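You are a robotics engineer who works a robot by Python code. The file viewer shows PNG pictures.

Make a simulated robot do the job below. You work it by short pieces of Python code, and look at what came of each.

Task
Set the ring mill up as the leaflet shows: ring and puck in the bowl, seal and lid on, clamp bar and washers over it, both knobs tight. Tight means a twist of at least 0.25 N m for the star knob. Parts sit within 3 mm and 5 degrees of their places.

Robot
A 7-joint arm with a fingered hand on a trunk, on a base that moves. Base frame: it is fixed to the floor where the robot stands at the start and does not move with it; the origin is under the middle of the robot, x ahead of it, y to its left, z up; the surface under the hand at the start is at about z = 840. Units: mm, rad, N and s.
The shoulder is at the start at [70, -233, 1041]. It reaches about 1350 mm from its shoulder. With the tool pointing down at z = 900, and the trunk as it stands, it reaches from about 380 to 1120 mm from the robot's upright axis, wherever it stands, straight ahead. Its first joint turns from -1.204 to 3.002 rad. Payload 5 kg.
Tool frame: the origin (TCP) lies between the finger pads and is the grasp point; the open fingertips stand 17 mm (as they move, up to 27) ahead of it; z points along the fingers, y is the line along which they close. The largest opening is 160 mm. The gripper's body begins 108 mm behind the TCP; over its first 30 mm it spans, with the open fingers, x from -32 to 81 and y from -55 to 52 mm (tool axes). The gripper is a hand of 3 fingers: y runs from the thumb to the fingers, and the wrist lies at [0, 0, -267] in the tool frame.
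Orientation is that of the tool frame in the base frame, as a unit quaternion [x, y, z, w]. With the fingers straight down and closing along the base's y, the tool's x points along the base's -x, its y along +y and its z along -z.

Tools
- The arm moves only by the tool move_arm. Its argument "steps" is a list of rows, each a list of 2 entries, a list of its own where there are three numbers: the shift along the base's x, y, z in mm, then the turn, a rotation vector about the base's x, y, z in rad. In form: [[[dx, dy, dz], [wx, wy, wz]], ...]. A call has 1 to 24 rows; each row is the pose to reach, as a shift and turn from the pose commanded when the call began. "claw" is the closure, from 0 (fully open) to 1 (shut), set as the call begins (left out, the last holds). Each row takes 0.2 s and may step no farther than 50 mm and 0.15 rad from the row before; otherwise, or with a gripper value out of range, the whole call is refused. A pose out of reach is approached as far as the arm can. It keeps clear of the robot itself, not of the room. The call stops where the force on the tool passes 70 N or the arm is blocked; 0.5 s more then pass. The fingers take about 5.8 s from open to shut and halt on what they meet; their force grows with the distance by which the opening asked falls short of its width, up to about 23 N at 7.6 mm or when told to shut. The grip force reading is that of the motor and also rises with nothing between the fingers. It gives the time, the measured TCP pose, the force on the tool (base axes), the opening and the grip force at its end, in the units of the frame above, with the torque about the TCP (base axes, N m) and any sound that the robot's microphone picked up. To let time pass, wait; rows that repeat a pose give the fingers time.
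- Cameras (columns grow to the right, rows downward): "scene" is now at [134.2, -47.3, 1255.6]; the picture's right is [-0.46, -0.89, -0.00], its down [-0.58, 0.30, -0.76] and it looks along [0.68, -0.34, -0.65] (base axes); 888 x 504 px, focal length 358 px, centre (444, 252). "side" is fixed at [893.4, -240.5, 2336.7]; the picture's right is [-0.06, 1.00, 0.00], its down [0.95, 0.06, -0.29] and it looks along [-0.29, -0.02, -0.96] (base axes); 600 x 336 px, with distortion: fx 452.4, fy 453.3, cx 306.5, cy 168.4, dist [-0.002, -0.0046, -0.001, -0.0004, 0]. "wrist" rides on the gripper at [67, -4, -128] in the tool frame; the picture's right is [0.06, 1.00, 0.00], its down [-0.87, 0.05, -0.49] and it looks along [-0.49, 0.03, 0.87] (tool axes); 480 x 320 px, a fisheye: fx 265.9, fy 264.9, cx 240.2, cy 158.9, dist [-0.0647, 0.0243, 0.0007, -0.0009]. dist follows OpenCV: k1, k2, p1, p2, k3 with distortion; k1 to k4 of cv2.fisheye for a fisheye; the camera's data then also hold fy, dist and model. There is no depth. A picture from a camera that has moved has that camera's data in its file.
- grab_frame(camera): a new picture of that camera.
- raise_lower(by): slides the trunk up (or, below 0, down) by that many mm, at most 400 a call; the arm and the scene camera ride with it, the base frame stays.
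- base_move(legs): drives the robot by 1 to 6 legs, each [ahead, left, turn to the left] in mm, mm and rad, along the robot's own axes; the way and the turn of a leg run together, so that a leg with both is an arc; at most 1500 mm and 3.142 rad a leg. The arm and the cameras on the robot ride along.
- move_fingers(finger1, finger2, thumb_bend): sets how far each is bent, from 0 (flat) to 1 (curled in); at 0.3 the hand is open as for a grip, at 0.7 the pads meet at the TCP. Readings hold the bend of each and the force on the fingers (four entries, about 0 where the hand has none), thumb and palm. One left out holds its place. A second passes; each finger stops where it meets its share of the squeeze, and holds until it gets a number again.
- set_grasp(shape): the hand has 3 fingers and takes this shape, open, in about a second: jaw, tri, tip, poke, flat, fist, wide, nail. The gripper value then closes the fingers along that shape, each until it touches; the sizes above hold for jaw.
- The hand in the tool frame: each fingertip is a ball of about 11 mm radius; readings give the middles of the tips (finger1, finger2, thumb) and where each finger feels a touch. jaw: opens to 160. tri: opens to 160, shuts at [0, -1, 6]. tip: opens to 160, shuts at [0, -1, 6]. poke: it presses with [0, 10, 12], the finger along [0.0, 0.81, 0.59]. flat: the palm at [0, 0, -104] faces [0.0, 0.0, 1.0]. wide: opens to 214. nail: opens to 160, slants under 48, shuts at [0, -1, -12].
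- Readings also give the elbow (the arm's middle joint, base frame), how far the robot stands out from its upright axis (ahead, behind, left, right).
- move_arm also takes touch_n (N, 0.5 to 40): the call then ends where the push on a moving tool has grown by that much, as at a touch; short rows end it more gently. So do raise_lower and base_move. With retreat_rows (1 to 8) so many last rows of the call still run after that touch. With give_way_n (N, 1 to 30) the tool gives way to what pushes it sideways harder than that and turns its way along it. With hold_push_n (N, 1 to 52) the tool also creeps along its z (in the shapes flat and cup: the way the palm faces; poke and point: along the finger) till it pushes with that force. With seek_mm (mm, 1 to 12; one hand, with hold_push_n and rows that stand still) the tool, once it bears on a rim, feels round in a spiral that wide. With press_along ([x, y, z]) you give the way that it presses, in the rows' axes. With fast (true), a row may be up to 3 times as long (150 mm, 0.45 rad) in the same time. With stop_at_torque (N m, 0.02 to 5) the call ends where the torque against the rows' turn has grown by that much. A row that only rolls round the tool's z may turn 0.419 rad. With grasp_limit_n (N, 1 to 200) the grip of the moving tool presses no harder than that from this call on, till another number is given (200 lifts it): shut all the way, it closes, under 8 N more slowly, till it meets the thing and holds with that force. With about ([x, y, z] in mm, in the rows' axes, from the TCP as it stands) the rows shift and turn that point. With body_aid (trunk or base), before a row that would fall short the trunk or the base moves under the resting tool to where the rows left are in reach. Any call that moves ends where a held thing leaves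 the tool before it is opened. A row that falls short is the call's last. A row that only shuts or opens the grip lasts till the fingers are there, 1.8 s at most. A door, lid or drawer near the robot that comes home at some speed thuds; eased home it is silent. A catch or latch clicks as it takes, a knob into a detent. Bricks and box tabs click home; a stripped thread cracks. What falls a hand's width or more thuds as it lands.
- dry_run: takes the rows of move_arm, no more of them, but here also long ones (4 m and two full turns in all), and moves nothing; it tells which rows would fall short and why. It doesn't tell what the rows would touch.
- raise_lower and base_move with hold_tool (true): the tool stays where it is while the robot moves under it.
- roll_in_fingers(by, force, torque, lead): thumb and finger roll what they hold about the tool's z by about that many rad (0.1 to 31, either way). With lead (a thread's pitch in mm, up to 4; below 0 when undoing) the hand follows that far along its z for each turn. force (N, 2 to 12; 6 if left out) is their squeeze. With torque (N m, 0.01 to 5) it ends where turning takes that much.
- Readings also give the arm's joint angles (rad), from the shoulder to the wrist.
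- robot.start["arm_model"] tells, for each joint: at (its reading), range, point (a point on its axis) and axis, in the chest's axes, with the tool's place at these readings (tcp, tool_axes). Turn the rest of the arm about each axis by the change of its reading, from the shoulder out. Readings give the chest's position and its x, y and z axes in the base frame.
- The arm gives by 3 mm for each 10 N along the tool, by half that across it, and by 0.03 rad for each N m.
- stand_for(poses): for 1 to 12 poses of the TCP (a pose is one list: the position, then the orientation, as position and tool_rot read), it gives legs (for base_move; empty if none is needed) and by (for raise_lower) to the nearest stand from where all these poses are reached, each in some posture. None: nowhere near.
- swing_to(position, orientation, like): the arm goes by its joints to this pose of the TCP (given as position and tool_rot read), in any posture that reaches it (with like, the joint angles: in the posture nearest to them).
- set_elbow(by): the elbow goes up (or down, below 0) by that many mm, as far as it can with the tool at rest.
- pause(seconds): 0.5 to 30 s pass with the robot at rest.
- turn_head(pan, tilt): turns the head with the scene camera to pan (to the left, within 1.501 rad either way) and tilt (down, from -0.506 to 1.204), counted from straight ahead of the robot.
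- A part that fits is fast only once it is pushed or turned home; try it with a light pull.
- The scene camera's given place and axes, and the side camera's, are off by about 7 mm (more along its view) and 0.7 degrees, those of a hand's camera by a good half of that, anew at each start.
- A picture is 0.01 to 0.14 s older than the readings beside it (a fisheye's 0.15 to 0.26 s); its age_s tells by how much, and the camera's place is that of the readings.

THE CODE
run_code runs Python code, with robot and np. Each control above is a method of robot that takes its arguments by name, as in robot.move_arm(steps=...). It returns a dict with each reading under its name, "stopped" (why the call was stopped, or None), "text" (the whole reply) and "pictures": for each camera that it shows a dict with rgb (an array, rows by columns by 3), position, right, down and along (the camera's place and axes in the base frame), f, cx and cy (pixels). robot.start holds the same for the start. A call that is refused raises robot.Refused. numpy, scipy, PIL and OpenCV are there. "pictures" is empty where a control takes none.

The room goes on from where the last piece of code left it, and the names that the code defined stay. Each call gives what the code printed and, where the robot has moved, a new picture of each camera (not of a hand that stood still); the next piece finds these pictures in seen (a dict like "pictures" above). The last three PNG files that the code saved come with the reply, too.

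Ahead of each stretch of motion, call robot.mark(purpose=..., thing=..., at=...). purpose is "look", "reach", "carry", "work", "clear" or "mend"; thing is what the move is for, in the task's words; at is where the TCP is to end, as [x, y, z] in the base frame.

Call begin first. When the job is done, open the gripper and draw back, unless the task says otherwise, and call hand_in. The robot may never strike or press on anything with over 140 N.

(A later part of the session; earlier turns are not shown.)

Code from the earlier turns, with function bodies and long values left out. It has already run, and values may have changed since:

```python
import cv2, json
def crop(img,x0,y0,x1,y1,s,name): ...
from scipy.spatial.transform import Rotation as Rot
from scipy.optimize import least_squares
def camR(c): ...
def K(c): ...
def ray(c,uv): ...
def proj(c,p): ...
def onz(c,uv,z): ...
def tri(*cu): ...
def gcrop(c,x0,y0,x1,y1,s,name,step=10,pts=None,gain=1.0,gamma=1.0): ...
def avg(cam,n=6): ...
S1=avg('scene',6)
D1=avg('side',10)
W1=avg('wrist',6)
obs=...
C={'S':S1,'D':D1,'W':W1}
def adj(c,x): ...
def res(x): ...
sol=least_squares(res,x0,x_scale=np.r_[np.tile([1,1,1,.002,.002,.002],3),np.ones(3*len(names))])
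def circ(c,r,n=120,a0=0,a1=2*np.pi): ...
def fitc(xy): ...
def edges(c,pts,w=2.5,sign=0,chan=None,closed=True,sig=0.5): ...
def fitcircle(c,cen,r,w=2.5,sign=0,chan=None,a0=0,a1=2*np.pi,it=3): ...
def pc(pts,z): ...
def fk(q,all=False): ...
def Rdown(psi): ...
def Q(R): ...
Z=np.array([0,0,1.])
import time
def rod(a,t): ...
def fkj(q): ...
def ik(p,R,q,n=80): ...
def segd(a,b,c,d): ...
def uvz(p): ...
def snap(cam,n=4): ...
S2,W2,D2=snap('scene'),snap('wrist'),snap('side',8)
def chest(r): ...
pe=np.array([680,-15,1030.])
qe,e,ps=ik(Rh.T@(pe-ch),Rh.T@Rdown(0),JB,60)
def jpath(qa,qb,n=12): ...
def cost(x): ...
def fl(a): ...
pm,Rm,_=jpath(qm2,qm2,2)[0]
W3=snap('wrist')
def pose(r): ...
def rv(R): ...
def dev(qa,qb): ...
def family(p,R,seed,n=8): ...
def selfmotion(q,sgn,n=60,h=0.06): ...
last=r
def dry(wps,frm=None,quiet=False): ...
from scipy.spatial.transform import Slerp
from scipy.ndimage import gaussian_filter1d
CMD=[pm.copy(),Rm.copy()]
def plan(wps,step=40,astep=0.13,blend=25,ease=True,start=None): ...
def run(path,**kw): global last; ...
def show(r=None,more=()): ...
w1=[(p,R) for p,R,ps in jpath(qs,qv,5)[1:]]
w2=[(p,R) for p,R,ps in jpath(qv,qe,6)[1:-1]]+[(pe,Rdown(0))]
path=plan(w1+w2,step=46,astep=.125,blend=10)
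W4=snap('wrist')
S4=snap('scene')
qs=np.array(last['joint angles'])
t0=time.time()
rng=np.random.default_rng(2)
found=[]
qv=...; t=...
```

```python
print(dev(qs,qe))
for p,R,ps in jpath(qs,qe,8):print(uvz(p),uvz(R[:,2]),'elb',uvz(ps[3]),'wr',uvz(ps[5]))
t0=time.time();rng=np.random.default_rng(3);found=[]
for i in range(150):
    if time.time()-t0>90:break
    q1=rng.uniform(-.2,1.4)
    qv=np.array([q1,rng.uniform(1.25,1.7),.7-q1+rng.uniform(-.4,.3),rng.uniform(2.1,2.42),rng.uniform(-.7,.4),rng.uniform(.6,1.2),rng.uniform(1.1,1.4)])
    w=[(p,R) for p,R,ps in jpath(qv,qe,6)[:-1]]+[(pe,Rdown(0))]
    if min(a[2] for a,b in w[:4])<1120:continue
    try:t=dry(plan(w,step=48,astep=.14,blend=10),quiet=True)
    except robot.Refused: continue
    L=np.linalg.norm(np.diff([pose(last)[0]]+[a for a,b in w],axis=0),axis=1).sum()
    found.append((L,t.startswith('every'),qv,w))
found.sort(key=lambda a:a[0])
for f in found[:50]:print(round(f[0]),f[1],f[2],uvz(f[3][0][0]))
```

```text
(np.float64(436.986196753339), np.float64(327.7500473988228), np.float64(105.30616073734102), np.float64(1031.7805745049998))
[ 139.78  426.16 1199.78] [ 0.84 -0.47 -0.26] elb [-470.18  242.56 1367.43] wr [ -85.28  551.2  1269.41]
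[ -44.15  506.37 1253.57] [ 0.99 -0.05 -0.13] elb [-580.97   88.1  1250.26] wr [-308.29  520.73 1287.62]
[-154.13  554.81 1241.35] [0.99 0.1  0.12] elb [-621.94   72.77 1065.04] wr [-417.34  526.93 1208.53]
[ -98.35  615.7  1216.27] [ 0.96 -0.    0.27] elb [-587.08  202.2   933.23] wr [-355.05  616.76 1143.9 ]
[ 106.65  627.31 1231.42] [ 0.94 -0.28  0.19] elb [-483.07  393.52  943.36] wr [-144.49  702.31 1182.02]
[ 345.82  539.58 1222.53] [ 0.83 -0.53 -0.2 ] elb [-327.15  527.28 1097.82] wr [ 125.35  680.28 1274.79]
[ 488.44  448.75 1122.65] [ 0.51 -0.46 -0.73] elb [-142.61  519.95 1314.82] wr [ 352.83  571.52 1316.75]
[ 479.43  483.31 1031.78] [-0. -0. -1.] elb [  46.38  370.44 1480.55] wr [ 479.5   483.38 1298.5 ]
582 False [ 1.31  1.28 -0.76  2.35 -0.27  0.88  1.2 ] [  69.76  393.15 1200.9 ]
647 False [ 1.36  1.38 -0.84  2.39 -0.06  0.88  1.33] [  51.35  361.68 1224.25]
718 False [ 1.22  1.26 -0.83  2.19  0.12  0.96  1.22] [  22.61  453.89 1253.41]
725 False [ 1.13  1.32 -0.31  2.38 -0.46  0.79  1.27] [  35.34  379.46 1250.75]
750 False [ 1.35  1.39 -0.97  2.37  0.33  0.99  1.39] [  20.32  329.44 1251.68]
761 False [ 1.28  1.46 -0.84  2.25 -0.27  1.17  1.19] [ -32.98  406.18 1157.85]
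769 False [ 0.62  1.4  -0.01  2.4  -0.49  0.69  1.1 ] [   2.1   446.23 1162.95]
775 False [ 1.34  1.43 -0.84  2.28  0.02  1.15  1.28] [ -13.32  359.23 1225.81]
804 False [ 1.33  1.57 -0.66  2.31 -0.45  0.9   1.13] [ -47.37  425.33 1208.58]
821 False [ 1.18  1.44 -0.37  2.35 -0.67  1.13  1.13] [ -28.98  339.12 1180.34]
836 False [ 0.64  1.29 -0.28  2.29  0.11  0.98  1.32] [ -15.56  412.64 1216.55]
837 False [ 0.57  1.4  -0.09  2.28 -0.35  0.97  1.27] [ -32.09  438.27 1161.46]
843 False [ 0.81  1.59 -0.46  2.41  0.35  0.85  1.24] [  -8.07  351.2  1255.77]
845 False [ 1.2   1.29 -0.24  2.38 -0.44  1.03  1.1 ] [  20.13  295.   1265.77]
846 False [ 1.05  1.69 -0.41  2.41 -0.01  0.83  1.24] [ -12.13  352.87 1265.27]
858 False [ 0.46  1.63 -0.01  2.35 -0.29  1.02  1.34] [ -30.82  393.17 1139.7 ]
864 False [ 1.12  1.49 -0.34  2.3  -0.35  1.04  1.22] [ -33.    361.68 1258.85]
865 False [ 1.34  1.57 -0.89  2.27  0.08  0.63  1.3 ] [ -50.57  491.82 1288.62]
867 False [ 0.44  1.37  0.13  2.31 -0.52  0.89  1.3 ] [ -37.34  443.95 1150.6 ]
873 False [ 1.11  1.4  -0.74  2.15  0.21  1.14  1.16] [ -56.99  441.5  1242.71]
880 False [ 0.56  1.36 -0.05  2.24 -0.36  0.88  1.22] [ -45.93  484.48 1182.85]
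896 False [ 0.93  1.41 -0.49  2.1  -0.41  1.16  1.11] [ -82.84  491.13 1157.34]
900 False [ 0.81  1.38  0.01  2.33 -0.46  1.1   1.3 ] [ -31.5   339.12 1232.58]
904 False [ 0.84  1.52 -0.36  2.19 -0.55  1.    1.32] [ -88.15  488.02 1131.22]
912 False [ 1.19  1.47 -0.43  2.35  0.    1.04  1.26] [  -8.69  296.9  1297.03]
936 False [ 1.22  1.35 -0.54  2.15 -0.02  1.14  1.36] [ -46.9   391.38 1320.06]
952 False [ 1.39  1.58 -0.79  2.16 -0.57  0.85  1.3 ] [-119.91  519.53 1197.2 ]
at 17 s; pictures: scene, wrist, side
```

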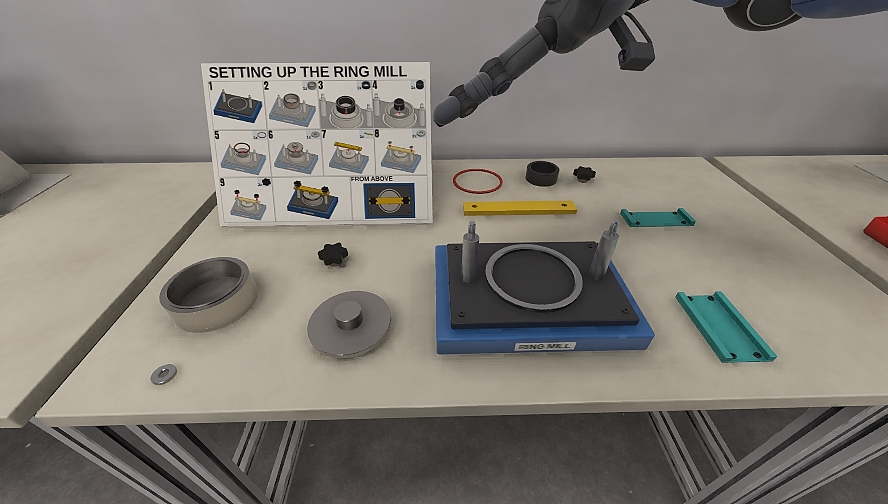

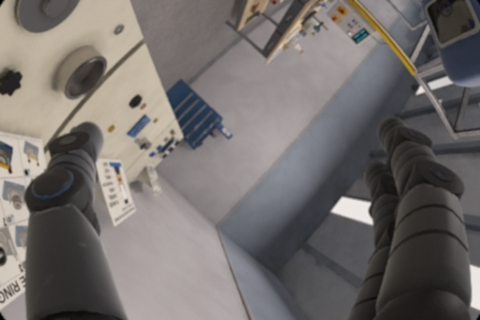

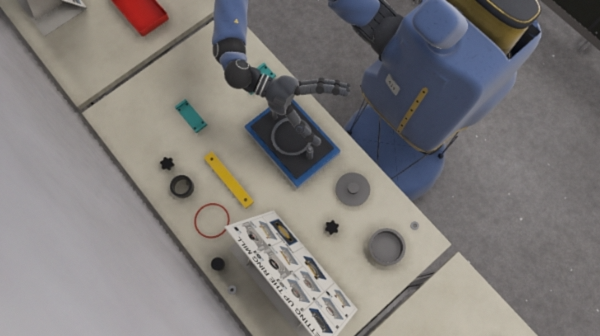

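```python
qt=np.array([1.45,1.595,-1.0,2.33,-0.2,0.95,1.3])
def c2(x):
    q=np.r_[1.45,1.595,x];p,R,ps=jpath(q,q,2)[0]
    return np.r_[(p-CMD[0])/100,rv(R@CMD[1].T)*2,max(0,q[3]-2.36)*50,max(0,1170-p[2])/5]
x=least_squares(c2,qt[2:]).x;qt=np.r_[1.45,1.595,x];p,R,ps=jpath(qt,qt,2)[0];print(qt,uvz(p),uvz(R[:,2]),uvz(ps[3]),uvz(ps[5]))
off=np.array(last['position'])-jpath(qs,qs,2)[0][0];print('model offset',off,np.array(last['elbow'])-jpath(qs,qs,2)[0][2][3])
for q,e in selfmotion(qt,1)[::5]:print(q,e)
path=plan([(p+off,R)]);t=dry(path)
if t.startswith('every'):
    robot.mark(purpose='reach',thing='bowl',at=fl(pe))
    r=run(path);show(r);print(uvz(r['elbow']))
    for q,e in selfmotion(np.array(r['joint angles']),-1,80,.05)[::5]:print(q,e)
```

```text
[ 1.45  1.59 -1.05  2.36 -0.03  0.94  1.2 ] [ -20.88  394.27 1184.6 ] [ 0.99 -0.13 -0.08] [-622.77   62.8  1058.32] [-284.46  428.24 1207.07]
model offset [-1.68 -6.5  -3.18] [ 1.98 -1.88 -0.53]
[ 1.41  1.6  -1.01  2.36 -0.03  0.94  1.2 ] [-622.76   62.55 1058.92]
[ 1.19  1.6  -0.8   2.36 -0.02  0.94  1.2 ] [-622.72   61.02 1062.55]
[ 0.98  1.61 -0.59  2.36 -0.01  0.94  1.2 ] [-622.58   58.72 1068.15]
[ 0.76  1.63 -0.39  2.36  0.03  0.94  1.2 ] [-622.13   54.39 1079.16]
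[ 0.54  1.69 -0.22  2.36  0.12  0.94  1.22] [-619.43   43.4  1110.61]
[ 0.38  1.83 -0.18  2.36  0.32  0.94  1.24] [-606.19   25.83 1180.95]
[ 0.28  1.98 -0.22  2.36  0.55  0.93  1.27] [-579.17   17.51 1260.64]
[ 0.19  2.14 -0.27  2.36  0.78  0.91  1.3 ] [-539.81   22.14 1337.25]
[ 0.1   2.3  -0.34  2.35  1.01  0.9   1.32] [-489.53   39.79 1406.57]
[ 0.01  2.45 -0.41  2.35  1.24  0.88  1.34] [-430.18   69.77 1465.14]
every row is in reach
stop: None | p [ 257.3 -303.6 1181.1] cmd [ 257.75 -304.12 1181.41] psi 46.5 z [0.617, 0.782, -0.084] | F [-0.2, 0.6, 0.2] M [0.06, 0.0, 0.0] w 160.2 g 0.0 | q [0.316, 1.48, 0.18, 2.358, -0.188, 0.939, 1.18] chest z 1037.8
    {"joints allow a turn about the tool's z of": [1.745, -4.189]}
[-622.93   93.49 1008.2 ]
[ 0.35  1.46  0.16  2.36 -0.21  0.94  1.18] [-619.09   95.21 1003.01]
[ 0.47  1.34  0.15  2.36 -0.39  0.93  1.15] [-607.88  129.74  949.56]
[ 0.55  1.21  0.18  2.35 -0.58  0.93  1.13] [-587.02  172.85  897.5 ]
[ 0.62  1.08  0.22  2.35 -0.78  0.92  1.11] [-557.31  220.81  853.05]
[ 0.69  0.95  0.28  2.35 -0.97  0.9   1.08] [-519.47  271.94  817.96]
[ 0.76  0.81  0.34  2.34 -1.16  0.88  1.07] [-474.38  324.58  793.49]
[ 0.83  0.68  0.4   2.34 -1.35  0.86  1.05] [-423.22  376.98  780.62]
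at 19 s; pictures: scene, wrist, side
```

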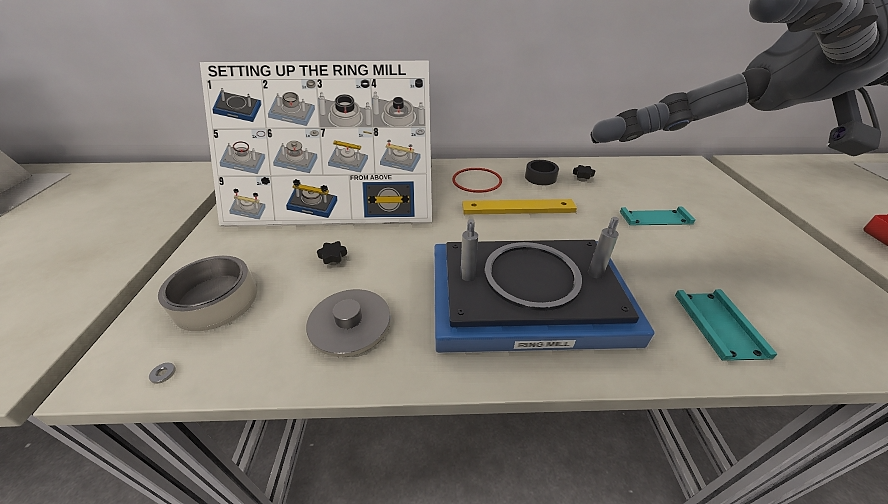

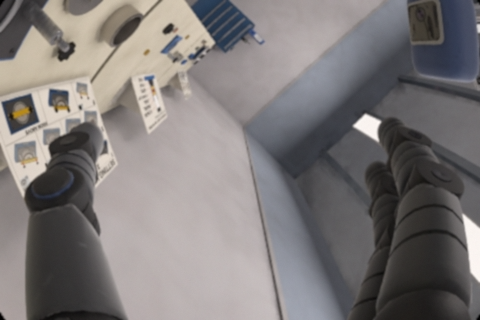

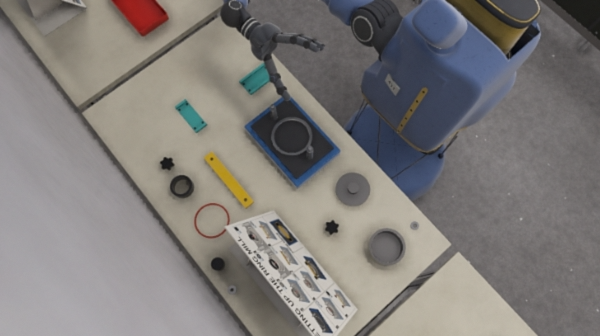

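```python
S5=snap('scene');R5=dict(last)
qs=np.array(last['joint angles']);ch,Rh=chest(last)
qv=np.array([1.9,1.15,-0.9,2.3,-0.95,0.95,1.1])
w=[(p,R) for p,R,ps in jpath(qv,qe,4)[:-1]]+[(pe,Rdown(0))]
path=plan(w,step=45,astep=.12,blend=25);print(len(path))
q=np.array([1.3,1.5,-.8,2.35,-.2,.94,1.18])
for p,R in path:
    q,e,ps=ik(Rh.T@(p-ch),Rh.T@R,q,12);sm=selfmotion(q,-1,50,.1)
    print(uvz(p),uvz(p-267*R[:,2]),q,uvz(Rh@ps[3]+ch),'lowest',sm[-1][1] if sm else None)
dry(path)
gcrop(S5,580,0,888,170,4.5,'a.png',gamma=.7,step=20)
```

```text
18
[ -17.84  395.4  1184.63] [-279.92  429.37 1222.7 ] [ 1.28  1.56 -0.81  2.35 -0.14  0.95  1.18] [-622.97   78.73 1053.59] lowest [-426.31  389.71  797.97]
[  -2.94  391.38 1190.11] [-259.92  424.79 1254.4 ] [ 1.35  1.49 -0.74  2.35 -0.34  0.95  1.16] [-618.7   117.15 1049.07] lowest [-431.6   411.    842.64]
[  14.6   386.66 1196.55] [-233.13  418.68 1290.85] [ 1.46  1.38 -0.69  2.34 -0.57  0.94  1.14] [-607.27  173.52 1051.7 ] lowest [-451.33  416.95  901.21]
[  32.15  381.94 1202.99] [-202.94  411.81 1325.99] [ 1.59  1.27 -0.69  2.33 -0.79  0.94  1.12] [-588.28  231.48 1069.97] lowest [-470.5   414.64  965.76]
[  51.13  378.   1209.06] [-168.11  404.99 1359.05] [ 1.73  1.16 -0.73  2.31 -0.96  0.94  1.1 ] [-563.14  281.84 1104.78] lowest [-478.22  413.14 1033.16]
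[  81.4   380.27 1212.25] [-123.82  411.4  1380.2 ] [ 1.83  1.05 -0.8   2.28 -1.05  0.92  1.1 ] [-531.41  326.96 1142.34] lowest [-452.05  438.09 1078.08]
[ 123.19  388.86 1212.51] [ -71.61  431.94 1389.95] [ 1.89  0.94 -0.89  2.24 -1.07  0.9   1.11] [-493.33  369.46 1174.01] lowest [-424.28  458.63 1112.14]
[ 166.49  398.28 1212.35] [ -17.01  453.19 1398.37] [ 1.95  0.83 -0.98  2.18 -1.08  0.89  1.11] [-451.61  403.75 1207.07] lowest [-380.66  487.26 1138.37]
[ 209.49  407.29 1210.46] [  38.13  473.86 1404.09] [ 2.    0.73 -1.07  2.12 -1.07  0.89  1.1 ] [-408.06  430.06 1239.21] lowest [-338.35  508.17 1163.94]
[ 250.81  414.04 1199.24] [  94.89  483.22 1404.65] [ 2.07  0.64 -1.17  2.07 -1.08  0.88  1.1 ] [-363.35  446.17 1275.53] lowest [-297.45  521.25 1193.68]
[ 290.92  419.2  1181.38] [ 152.78  486.56 1399.71] [ 2.13  0.54 -1.26  2.03 -1.08  0.86  1.11] [-315.66  455.33 1312.35] lowest [-255.52  529.01 1224.02]
[ 330.89  424.23 1162.91] [ 211.57  489.77 1392.59] [ 2.19  0.44 -1.35  1.98 -1.07  0.86  1.11] [-263.23  459.41 1347.29] lowest [-210.49  532.42 1253.92]
[ 369.41  430.09 1143.5 ] [ 269.8   493.82 1382.88] [ 2.24  0.34 -1.44  1.92 -1.06  0.86  1.11] [-207.33  458.17 1378.71] lowest [-163.42  531.04 1282.45]
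[ 400.05  440.5  1119.04] [ 322.03  492.22 1369.1 ] [ 2.3   0.24 -1.53  1.87 -1.06  0.86  1.11] [-152.58  446.9  1410.05] lowest [-119.17  522.41 1312.35]
[ 425.07  454.13 1090.99] [ 370.62  488.96 1350.05] [ 2.36  0.14 -1.62  1.82 -1.06  0.84  1.12] [ -96.17  430.   1436.89] lowest [ -80.33  497.5  1357.25]
[ 449.61  468.05 1062.62] [ 419.96  486.34 1327.34] [ 2.42  0.02 -1.71  1.77 -1.07  0.83  1.12] [ -34.4   410.33 1455.97] lowest [ -27.63  480.74 1379.05]
[ 468.    478.5  1041.35] [ 457.59  484.75 1308.07] [ 2.46 -0.07 -1.77  1.72 -1.06  0.84  1.13] [  15.22  392.41 1465.37] lowest [  15.38  464.66 1392.4 ]
[ 477.81  484.06 1030.  ] [ 477.81  484.06 1297.  ] [ 2.48 -0.12 -1.81  1.69 -1.06  0.85  1.14] [  42.89  380.46 1469.29] lowest [  39.45  453.58 1399.54]
every row is in reach
at 19 s; pictures: scene, wrist, side, a.png
```

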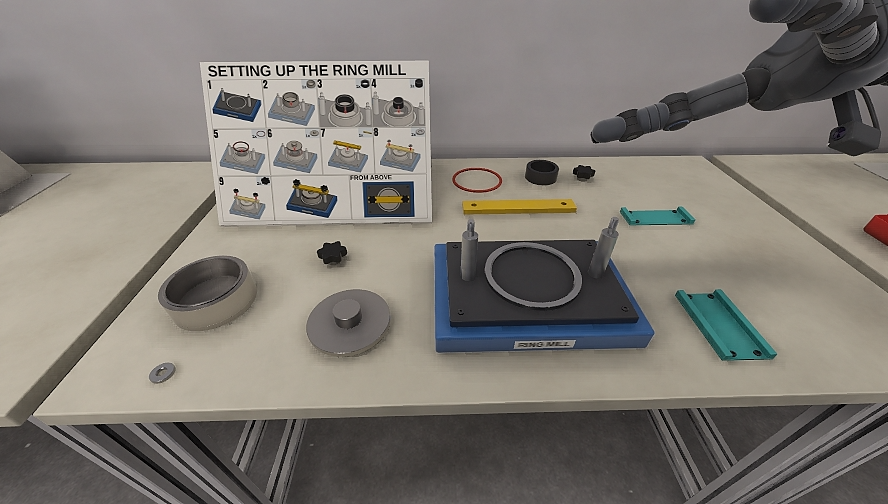

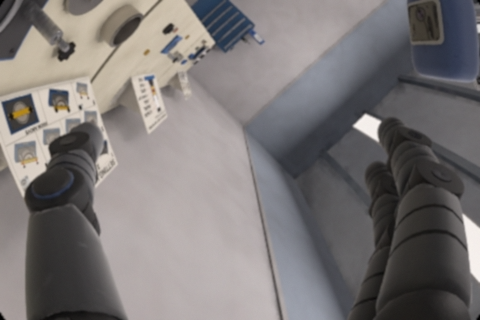

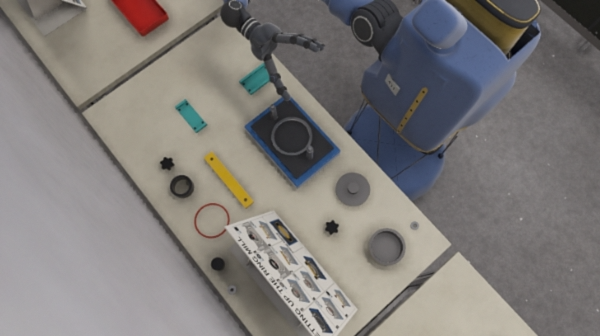

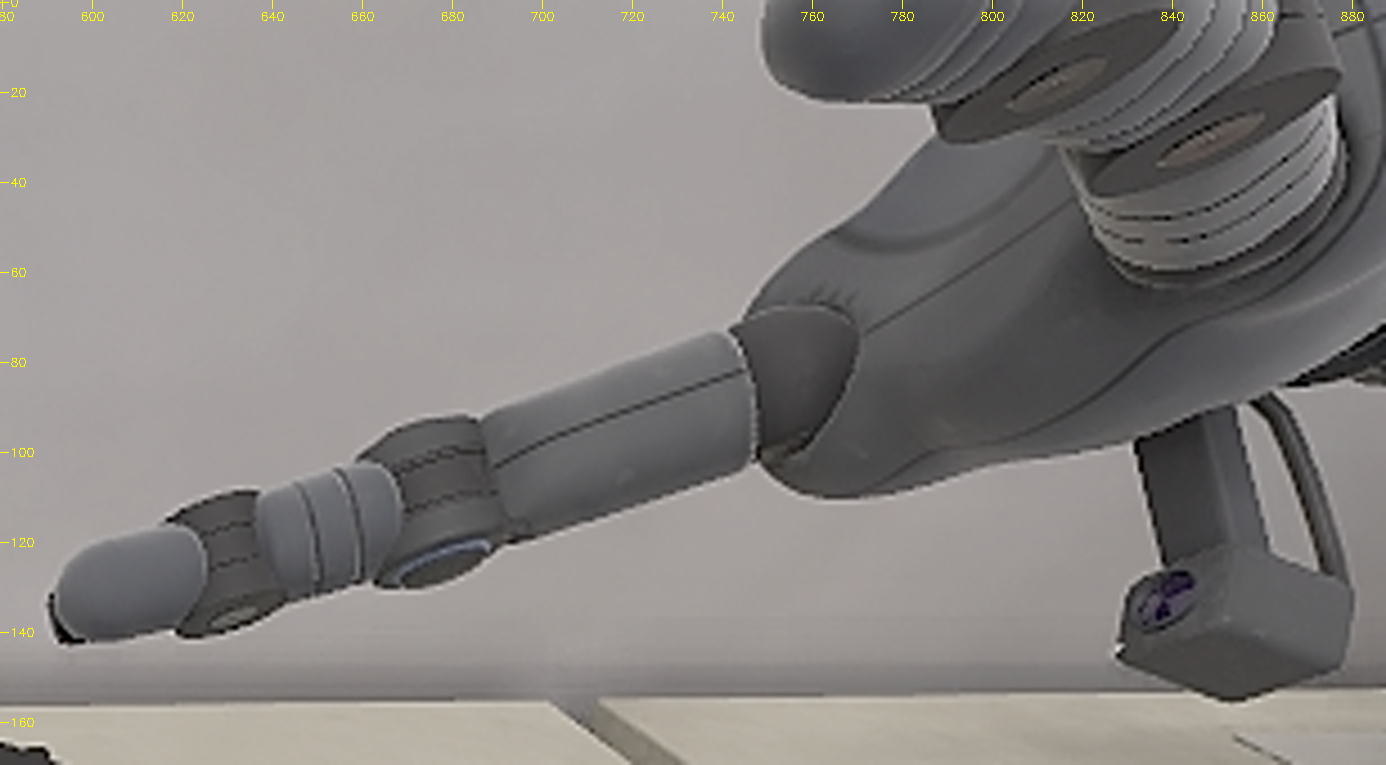

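```python
robot.mark(purpose='reach',thing='bowl',at=fl(pe))
r=run(path);show(r);print(uvz(r['elbow']))
```

```text
stop: stopped in row 1: the arm was blocked (forearm on something outside); the commanded pose is now the measured one | p [ 260.5 -305.9 1179.8] cmd [ 260.5 -305.9 1179.8] psi 46.4 z [0.618, 0.781, -0.084] | F [-0.2, 0.1, 0.6] M [0.01, -0.01, -0.01] w 160.2 g 0.1 | q [0.618, 1.066, 0.23, 2.351, -0.796, 0.915, 1.093] chest z 1041.5
    {"joints allow a turn about the tool's z of": [1.92, -4.014], 'the forearm leant on something, up to 21 N': '', 'stops so far': 1, 'stopped in row 1': 'the arm was blocked (forearm on something outside); the commanded pose is now the measured one'}
[-552.72  223.8   849.3 ]
at 22 s; pictures: scene, wrist, side
```

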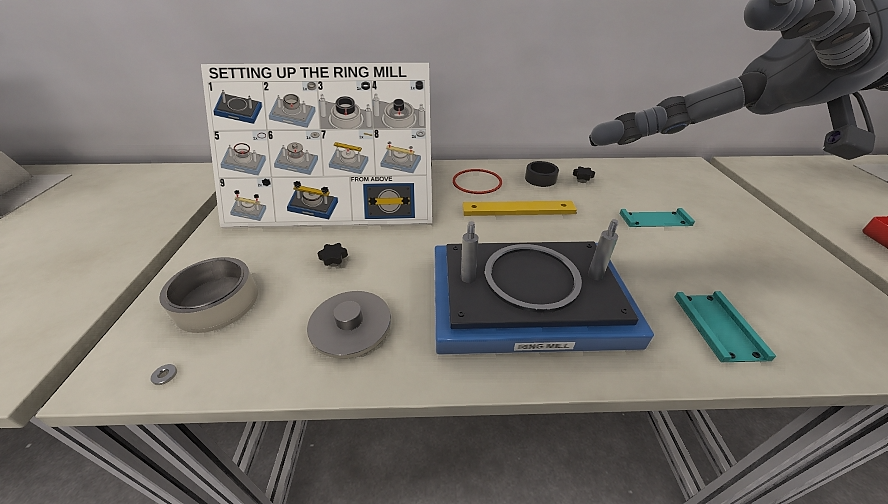

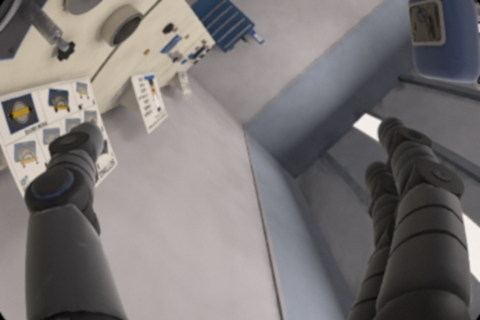

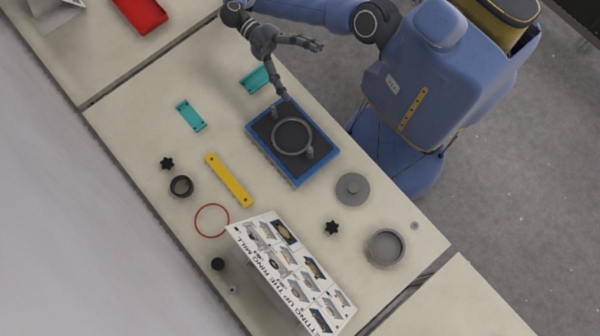

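```python
print(last['text'][-400:])
def trunk(by,**kw):
    global last
    z0=last['trunk travel left (down, up)'][1]
    r=robot.raise_lower(by=float(by),**kw);last=r
    if not kw.get('hold_tool'): CMD[0]=CMD[0]+Z*by if not r['stopped'] else np.array(r['position'],float)
    return r
robot.mark(purpose='mend',thing='elbow clear of the table',at=fl(CMD[0]+Z*200))
r=trunk(200);show(r);print(uvz(r['elbow']))
w=[(p+Z*200,R) for p,R in w]
path=plan(w,step=45,astep=.12,blend=25);t=dry(path)
if t.startswith('every') and not r['stopped']:
    robot.mark(purpose='reach',thing='bowl',at=fl(pe))
    r=run(path);show(r);print(uvz(r['elbow']))
    if not r['stopped'] and r['elbow'][2]>1400:
        r=trunk(-200);show(r)
```

```text
own, up): [-432.0, 508.0]
robot x, y, heading: [94.0, 142.8, -0.788]
stands out: [528.0, 280.0, 280.0, 834.0]
chest position: [94.1, 140.3, 1041.5]
chest axes: [[0.7049, -0.7093, -0.0022], [0.7093, 0.7049, 0.0052], [-0.0022, -0.0053, 1.0]]
head pan, tilt: [-0.052, 0.679]
stops so far: 1
stopped in row 1: the arm was blocked (forearm on something outside); the commanded pose is now the measured one
stop: None | p [ 257.7 -303.9 1380.8] cmd [ 260.5 -305.9 1379.8] psi 46.4 z [0.618, 0.781, -0.084] | F [0.0, -0.5, -0.1] M [0.03, 0.01, -0.07] w 160.2 g 0.0 | q [0.62, 1.063, 0.232, 2.354, -0.798, 0.913, 1.096] chest z 1240.8
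    {'the forearm leant on something, up to 25 N': '', 'stops so far': 1}
[-554.91  224.04 1044.3 ]
every row is in reach
stop: None | p [ 677.8  -13.5 1233.1] cmd [ 680.  -15. 1230.] psi 0.0 z [0.006, 0.002, -1.0] | F [-0.3, -0.5, -0.3] M [0.04, -0.01, 0.0] w 160.2 g 0.0 | q [2.393, -0.103, -1.696, 1.682, -1.222, 0.777, 1.089] chest z 1241.2
    {"joints allow a turn about the tool's z of": [1.92, -4.189], 'stops so far': 1}
[  36.55  413.14 1643.9 ]
stop: None | p [ 679.1  -10.9 1033.4] cmd [ 680.  -15. 1030.] psi -0.1 z [0.002, -0.0, -1.0] | F [0.9, -0.7, -0.9] M [-0.03, -0.03, 0.02] w 160.2 g 0.0 | q [2.395, -0.105, -1.7, 1.681, -1.218, 0.78, 1.089] chest z 1042.3
    {'stops so far': 1}
at 33 s; pictures: scene, wrist, side
```

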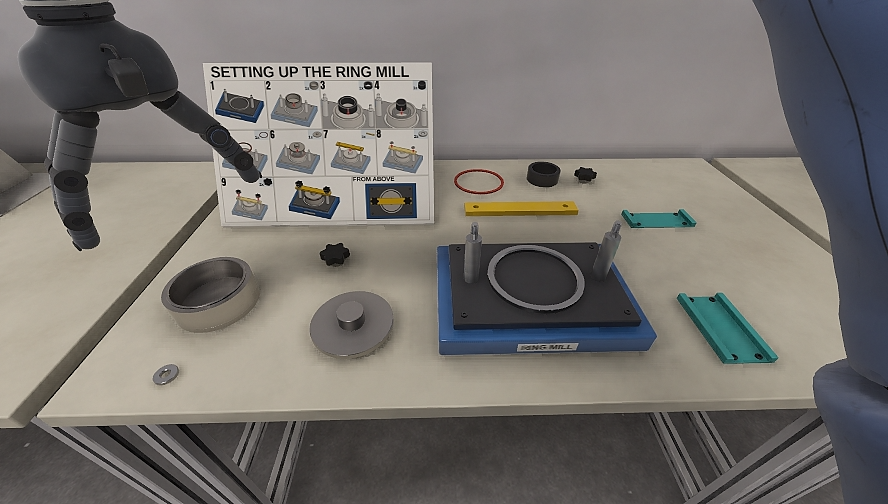

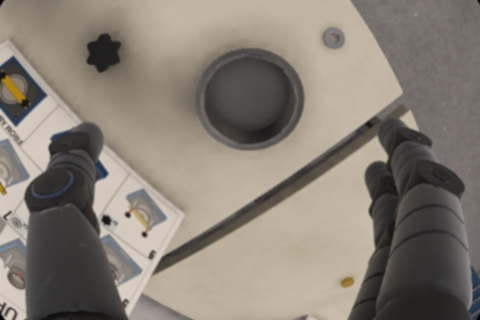

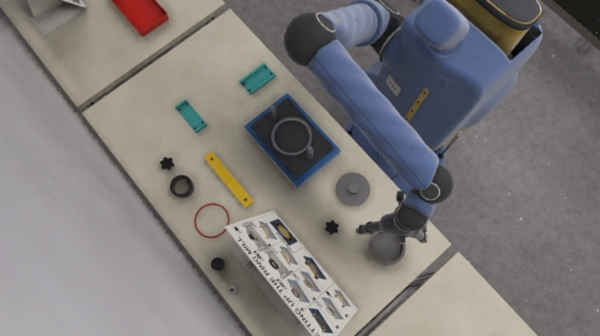

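```python
S6,W6,D6=snap('scene'),snap('wrist'),snap('side');R6=dict(last)
gcrop(W6,70,10,360,170,5,'a.png');gcrop(W6,0,20,200,280,5,'b.png');gcrop(S6,10,0,300,260,4.5,'c.png',gamma=.7)
print(last['fingertips'])
```

```text
[[15.1, 89.5, 5.9], [-15.4, 89.9, 6.2], [0.1, -92.2, 5.1]]
at 33 s; pictures: a.png, b.png, c.png
```

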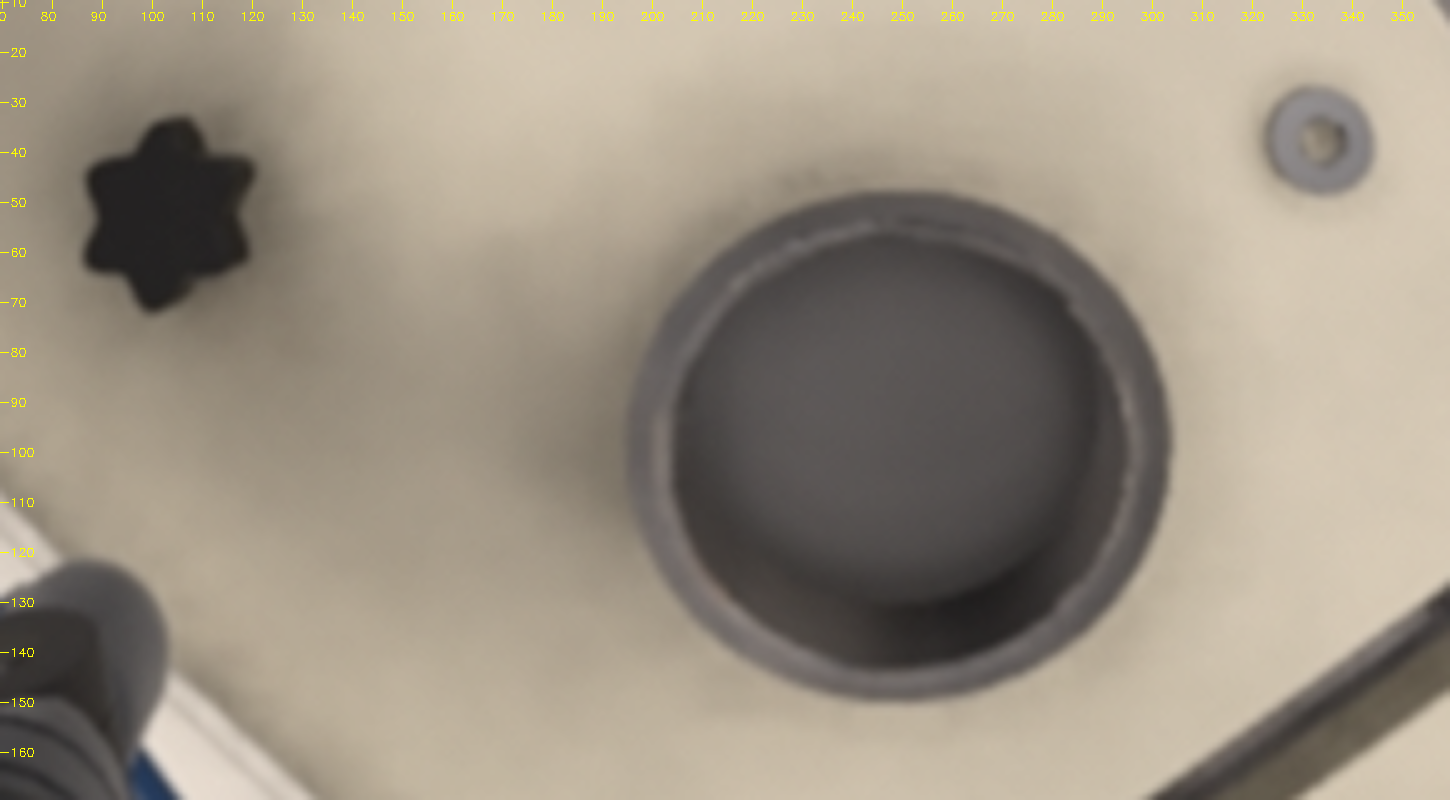

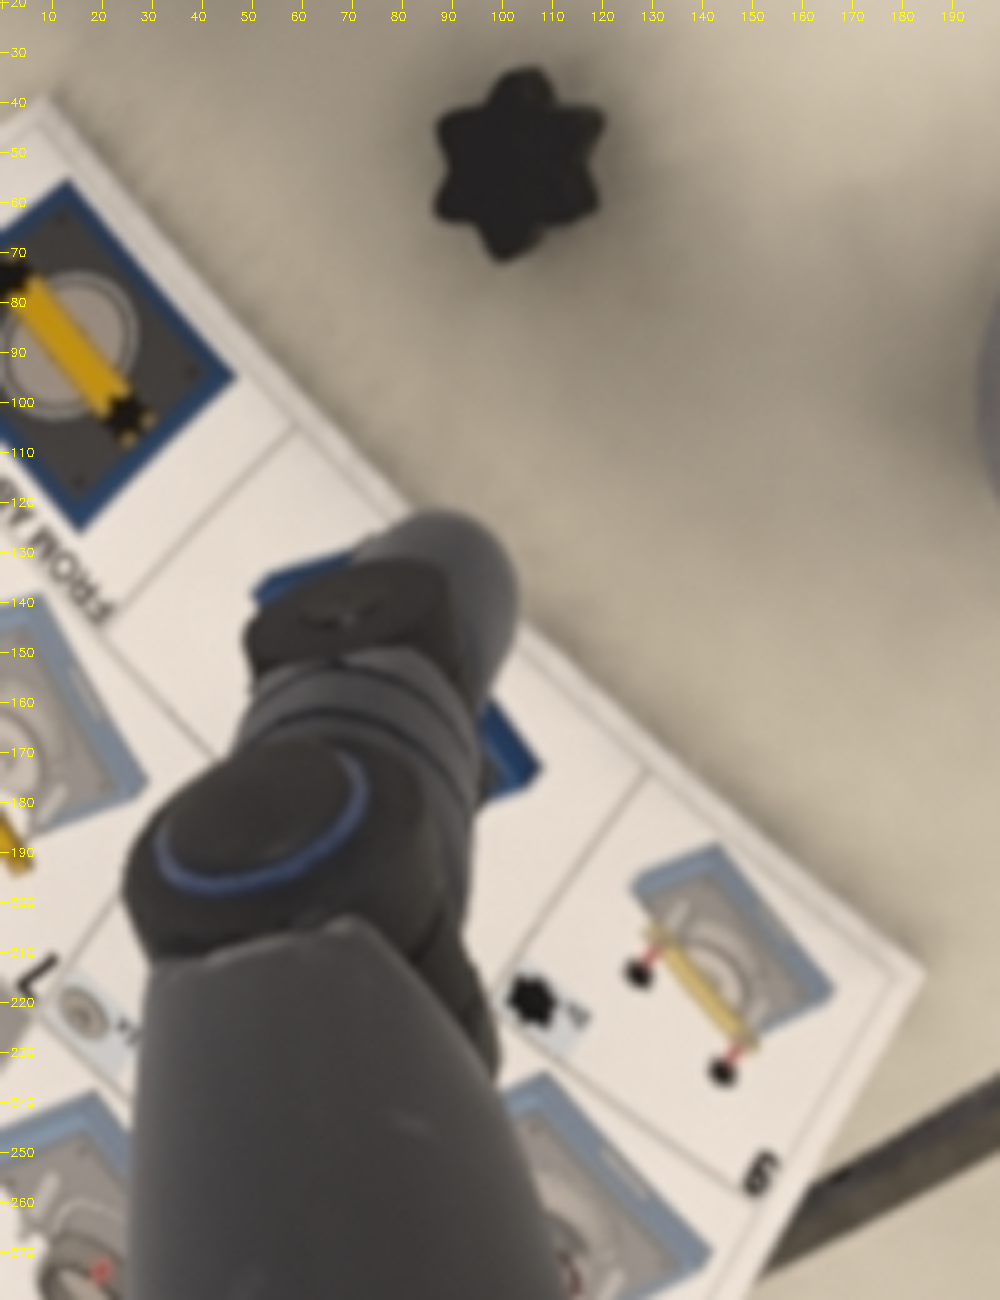

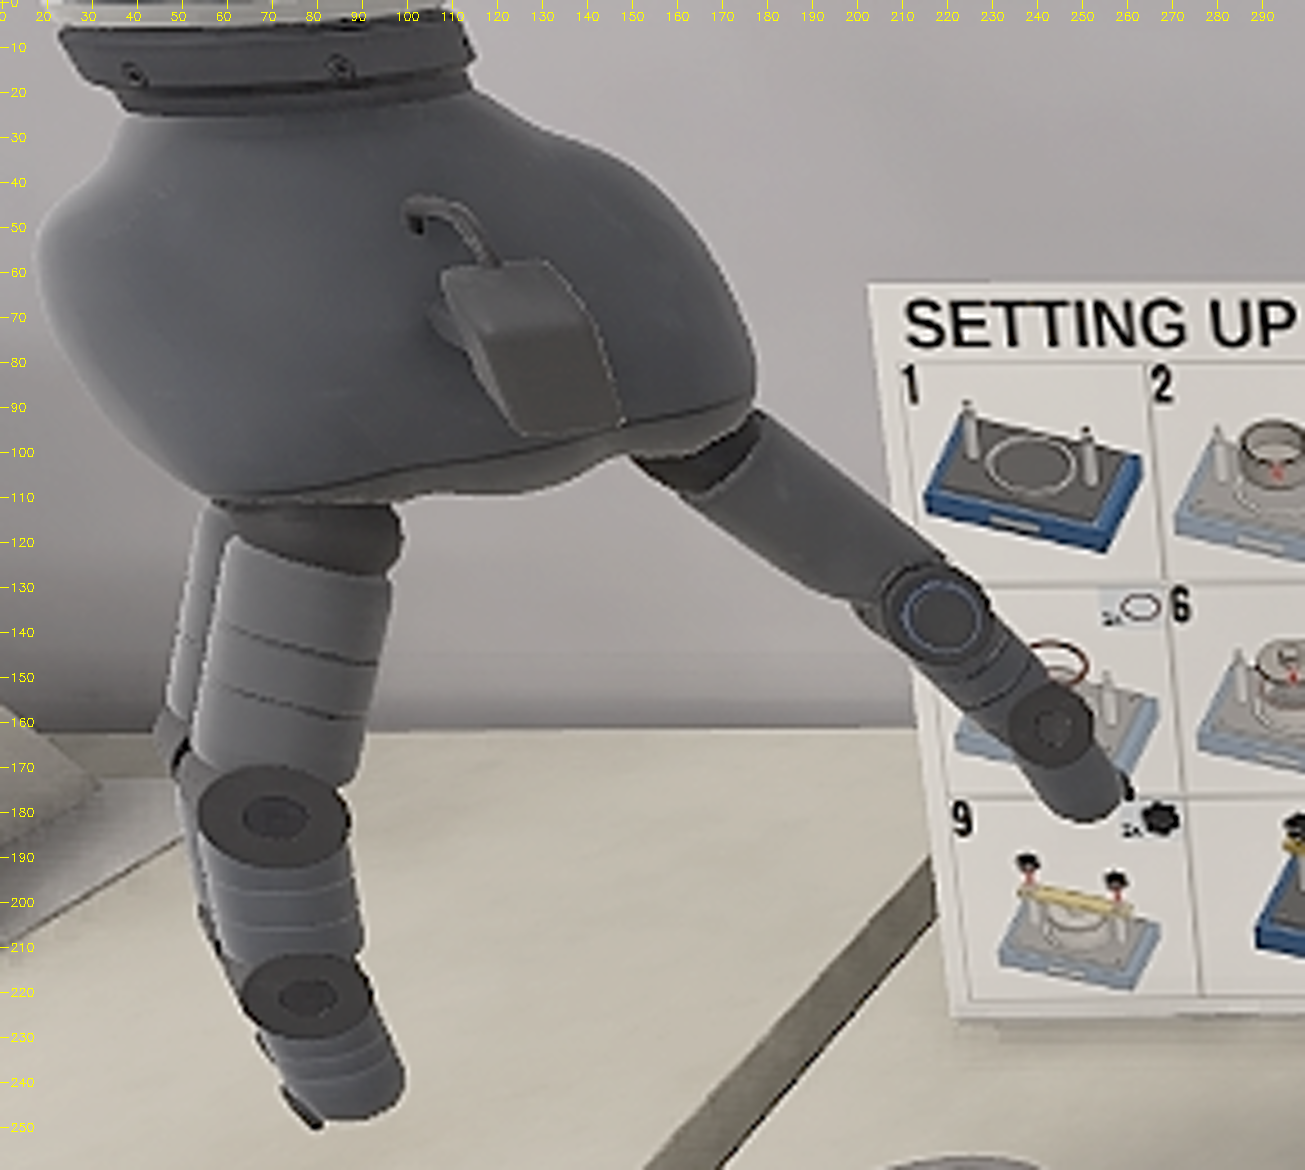

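```python
MO={'scene':np.zeros(6),'wrist':np.zeros(6),'side':np.zeros(6)}
for a,n,i in(('S','scene',0),('D','side',1),('W','wrist',2)):
    R=camR(C[a]);MO[n]=np.r_[R.T@sol.x[6*i:6*i+3],R.T@sol.x[6*i+3:6*i+6]]
def cal(c,x=None):
    x=MO[c['cam']] if x is None else x
    c=dict(c);R=camR(c);c['position']=np.array(c['position'],float)+R@x[:3]
    c['right'],c['down'],c['along']=(R@cv2.Rodrigues(x[3:])[0]).T;return c
PICS=dict(S1=S1,W1=W1,D1=D1,S2=S2,W2=W2,D2=D2,W3=W3,W4=W4,S4=S4,S5=S5,S6=S6,W6=W6)
POBS=[(k,a+'1',uv) for k,o_ in obs.items() if k not in('seal','lidtop','wash1','bowl','knob1') for a,uv in o_.items()]
POBS+=[('barL','S2',(474,205.4)),('barR','S2',(563.6,204)),('barR','W2',(346.2,152.7)),('plNL','S2',(451,322)),('plNR','S2',(638.5,318.3)),('plFL','S2',(446.7,242.8)),('plFR','S2',(594.7,240.6)),('plFR','W2',(376.3,76.5)),('plFR','D1',(250,126)),('studL','S2',(471.4,222.6)),('studR','S2',(614.6,220.8)),('studR','W2',(430.7,43.2)),('lfBR','S2',(432.7,222.2)),('lfBR','W2',(441,142.5)),('lfBR','W6',(8.5,38.5)),('lfBL','W6',(185,213.5)),('lfBL','S6',(221,225.7)),
('t1','S2',(674.4,212.3)),('t1','W2',(236.6,131)),('t2','S2',(683,221.3)),('t2','W2',(238,114.5)),('t3','S2',(637.3,222.1)),('t3','W2',(288.3,118.3)),
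('ic','W6',(106,219.6)),('ic','S6',(267.4,181.4)),('ic2','W6',(127.4,214.3)),('ic2','S6',(257.6,195.3)),('ic3','W6',(144.2,233.9)),('ic3','S6',(238,191.2))]
PTS={}
for k in set(o_[0] for o_ in POBS): PTS[k]=tri(*[(cal(PICS[a]),uv) for kk,a,uv in POBS if kk==k])[0]
CIR={'seatO':[352,-338,906,70],'lid':[510,-121,866,58.5],'lidk':[510.3,-120.5,886,18.7],'bowl':[697.2,-9.1,898,57.8],'w1':[614,85,861,15],'seal':[641.2,-581.3,860,55.2]}
CIR={k:np.array(v,float) for k,v in CIR.items()}
def tipw(r,i): p,R=pose(r);return p+R@np.array(r['fingertips'][i])
SOBS=[('W6',tipw(R6,2),[(87,121.6),(95,123.7),(100.5,130),(103.3,139)],2),('W6',tipw(R6,0),[(391.5,116.1),(383,119.3),(378.3,126),(377,132),(399,118.3)],0),('W6',tipw(R6,1),[(378,160.4),(370,163),(365.5,169),(364.3,175)],0),('S6',tipw(R6,0),[(99.7,239),(96.5,246),(89,248.5)],0),('S6',tipw(R6,2),[(251,182.5),(244,179.5),(257.5,179)],2),('S5',tipw(R5,2),[(591.5,132),(595,124),(602,120),(603,142)],2)]
for a,c_,uv,_ in SOBS:
    c=cal(PICS[a]);print(a,np.linalg.norm(np.cross(c_-c['position'],ray(c,uv)),axis=1),np.linalg.norm(np.cross(c_-PICS[a]['position'],ray(PICS[a],uv)),axis=1))
COBS=[]
def camrays(a,uv): return ray(PICS[a],uv)@camR(PICS[a])
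EXTRA=[]
def BA(verbose=True):
    pk=sorted(set(o_[0] for o_ in POBS));ck=sorted(set(o_[0] for o_ in COBS));cams=['scene','wrist','side']
    pics=sorted(set([o_[1] for o_ in POBS]+[o_[1] for o_ in COBS]+[o_[0] for o_ in SOBS]))
    PR=[camrays(a,uv)[0] for k,a,uv in POBS];CR=[camrays(a,e) for k,a,e in COBS];SR=[camrays(a,uv) for a,c_,uv,_ in SOBS]
    R0s={a:camR(PICS[a]) for a in pics}
    x0=np.r_[np.concatenate([MO[c] for c in cams]),np.concatenate([PTS[k] for k in pk]),np.concatenate([CIR[k] for k in ck]) if ck else [],11,11.5,np.zeros(3*len(pics))]
    n1=18+3*len(pk);n2=n1+4*len(ck)
    def unpack(x): return {c:x[6*i:6*i+6] for i,c in enumerate(cams)},{k:x[18+3*i:21+3*i] for i,k in enumerate(pk)},{k:x[n1+4*i:n1+4*i+4] for i,k in enumerate(ck)}
    def res(x,rep=False):
        mo,pt,ci=unpack(x);r=[];cc={}
        for i,a in enumerate(pics):
            m=mo[PICS[a]['cam']];R=R0s[a];cc[a]=(PICS[a]['position']+R@m[:3],R@cv2.Rodrigues(m[3:]+x[n2+2+3*i:n2+5+3*i])[0],PICS[a]['f'])
        r.append(x[n2+2:]/0.0007)
        for c in cams:
            s=.55 if c=='wrist' else 1;r.append(mo[c]/(s*np.array([4,4,7,.008,.008,.008])))
        r.append((x[n2:n2+2]-[11,11.5])/.4)
        for (k,a,uv),d in zip(POBS,PR):
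            o_,R,f=cc[a];v=(pt[k]-o_)@R;e=(v/np.linalg.norm(v)-d)*f;r.append(e/.5)
            if rep and np.linalg.norm(e)>.8:print('  pt',k,a,np.linalg.norm(e).round(2))
        for (k,a,e),d in zip(COBS,CR):
            o_,R,f=cc[a];dw=d@R.T;c=ci[k];t=(c[2]-o_[2])/dw[:,2];p=o_[:2]+dw[:,:2]*t[:,None]-c[:2];rr=np.linalg.norm(p,axis=1)
            e=(rr-c[3])/t*f;b=e.mean();n=len(e)
            r.append((e-b)/(.25*np.sqrt(n/4)));r.append([b/.25])
            if rep:print('  c',k,a,n,'bias %.2f rms %.2f'%(b,(e-b).std()),end=';')
        for (a,c_,uv,j),d in zip(SOBS,SR):
            o_,R,f=cc[a];e=np.linalg.norm(np.cross(c_-o_,d@R.T),axis=1)-x[n2+(j==2)];r.append(e/(.7 if a[0]=='W' else 1.0))
            if rep:print('  tip',a,e)
        for fn in EXTRA:r.append(np.atleast_1d(fn(pt,ci)))
        return np.concatenate(r)
    xs=np.ones(len(x0));xs[:18]=np.tile([1,1,1,.002,.002,.002],3);xs[n2+2:]=.002
    s=least_squares(res,x0,x_scale=xs,loss='soft_l1',f_scale=1.5,max_nfev=25)
    mo,pt,ci=unpack(s.x);MO.update(mo);PTS.update(pt);CIR.update(ci)
    sd=np.sqrt(np.diag(np.linalg.inv(s.jac.T@s.jac)));smo,spt,sci=unpack(sd)
    if verbose:
        res(s.x,True);print('\ncost',s.cost,'tip r',s.x[n2:n2+2])
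        for c in cams:print(c,MO[c]*[1,1,1,57.3,57.3,57.3],smo[c]*[1,1,1,57.3,57.3,57.3])
        for k in pk:print(k,pt[k],spt[k])
        for k in ck:print(k,ci[k],sci[k])
BA()
```

```text
W6 [10.29  8.19  6.6   7.35] [12.76  9.79  6.54  5.12]
W6 [ 9.3   6.9   5.94  6.58 11.25] [11.71  9.16  7.03  6.27 13.25]
W6 [7.85 6.32 6.29 7.28] [9.89 8.07 6.86 6.7 ]
S6 [18.95 13.62  7.61] [23.18 16.95 10.76]
S6 [ 6.65  3.84 15.55] [ 7.44  6.02 16.72]
S5 [13.82 19.21 21.67  2.81] [16.01 18.72 18.92  4.26]
  pt lfBR W1 1.16
  tip W6 [-0.18 -0.01 -0.27 -0.12]
  tip W6 [ 0.01  0.06 -0.18 -0.33 -0.44]
  tip W6 [-0.03  0.35  0.08 -0.38]
  tip S6 [-0.65  0.5   0.41]
  tip S6 [ 0.67 -0.36  0.14]
  tip S5 [-0.07  0.02  0.04 -0.39]

cost 20.70810460214748 tip r [10.76 11.3 ]
scene [  2.11   8.17 -10.26  -0.6   -0.2   -0.64] [1.6  1.49 1.06 0.17 0.15 0.08]
wrist [ 0.97 -1.64 10.14 -0.14  0.04 -0.  ] [0.62 0.6  0.72 0.18 0.12 0.09]
side [ -1.21   1.51 -10.69  -0.04  -0.17  -0.08] [3.65 3.71 3.92 0.15 0.15 0.16]
barL [ 568.31 -474.03  851.8 ] [1.19 1.01 1.42]
barR [ 430.65 -606.06  852.46] [1.49 1.31 1.59]
ic [ 853.2  -181.76  920.22] [3.44 2.09 2.86]
ic2 [ 859.53 -157.71  897.35] [3.57 1.89 3.11]
ic3 [ 887.56 -134.83  905.02] [4.53 1.91 3.53]
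lfBL [896.16 -84.63 844.48] [2.12 1.01 2.  ]
lfBR [ 597.19 -377.37  844.83] [1.14 0.98 1.07]
lfTR [ 704.13 -485.32 1105.17] [1.18 0.71 1.42]
plFL [ 492.96 -305.3   888.85] [1.07 0.95 1.12]
plFR [ 314.65 -478.28  888.59] [1.15 1.13 1.41]
plNL [ 377.94 -186.06  886.59] [1.28 1.11 1.93]
plNR [ 198.98 -359.53  886.49] [1.03 1.92 2.2 ]
puck [ 786.25 -541.01  864.71] [2.02 1.24 3.72]
studL [ 413.43 -264.46  988.96] [1.31 1.27 1.38]
studR [ 277.49 -397.84  987.71] [0.86 1.01 1.04]
t1 [ 249.66 -746.75  844.23] [1.63 1.79 2.5 ]
t2 [ 226.54 -722.52  844.59] [1.52 1.66 2.41]
t3 [ 293.6  -656.83  844.73] [1.55 1.43 2.07]
wash2 [ 863.15 -488.66  843.76] [2.17 1.33 3.49]
at 33 s; pictures: none, as the robot has not moved
```

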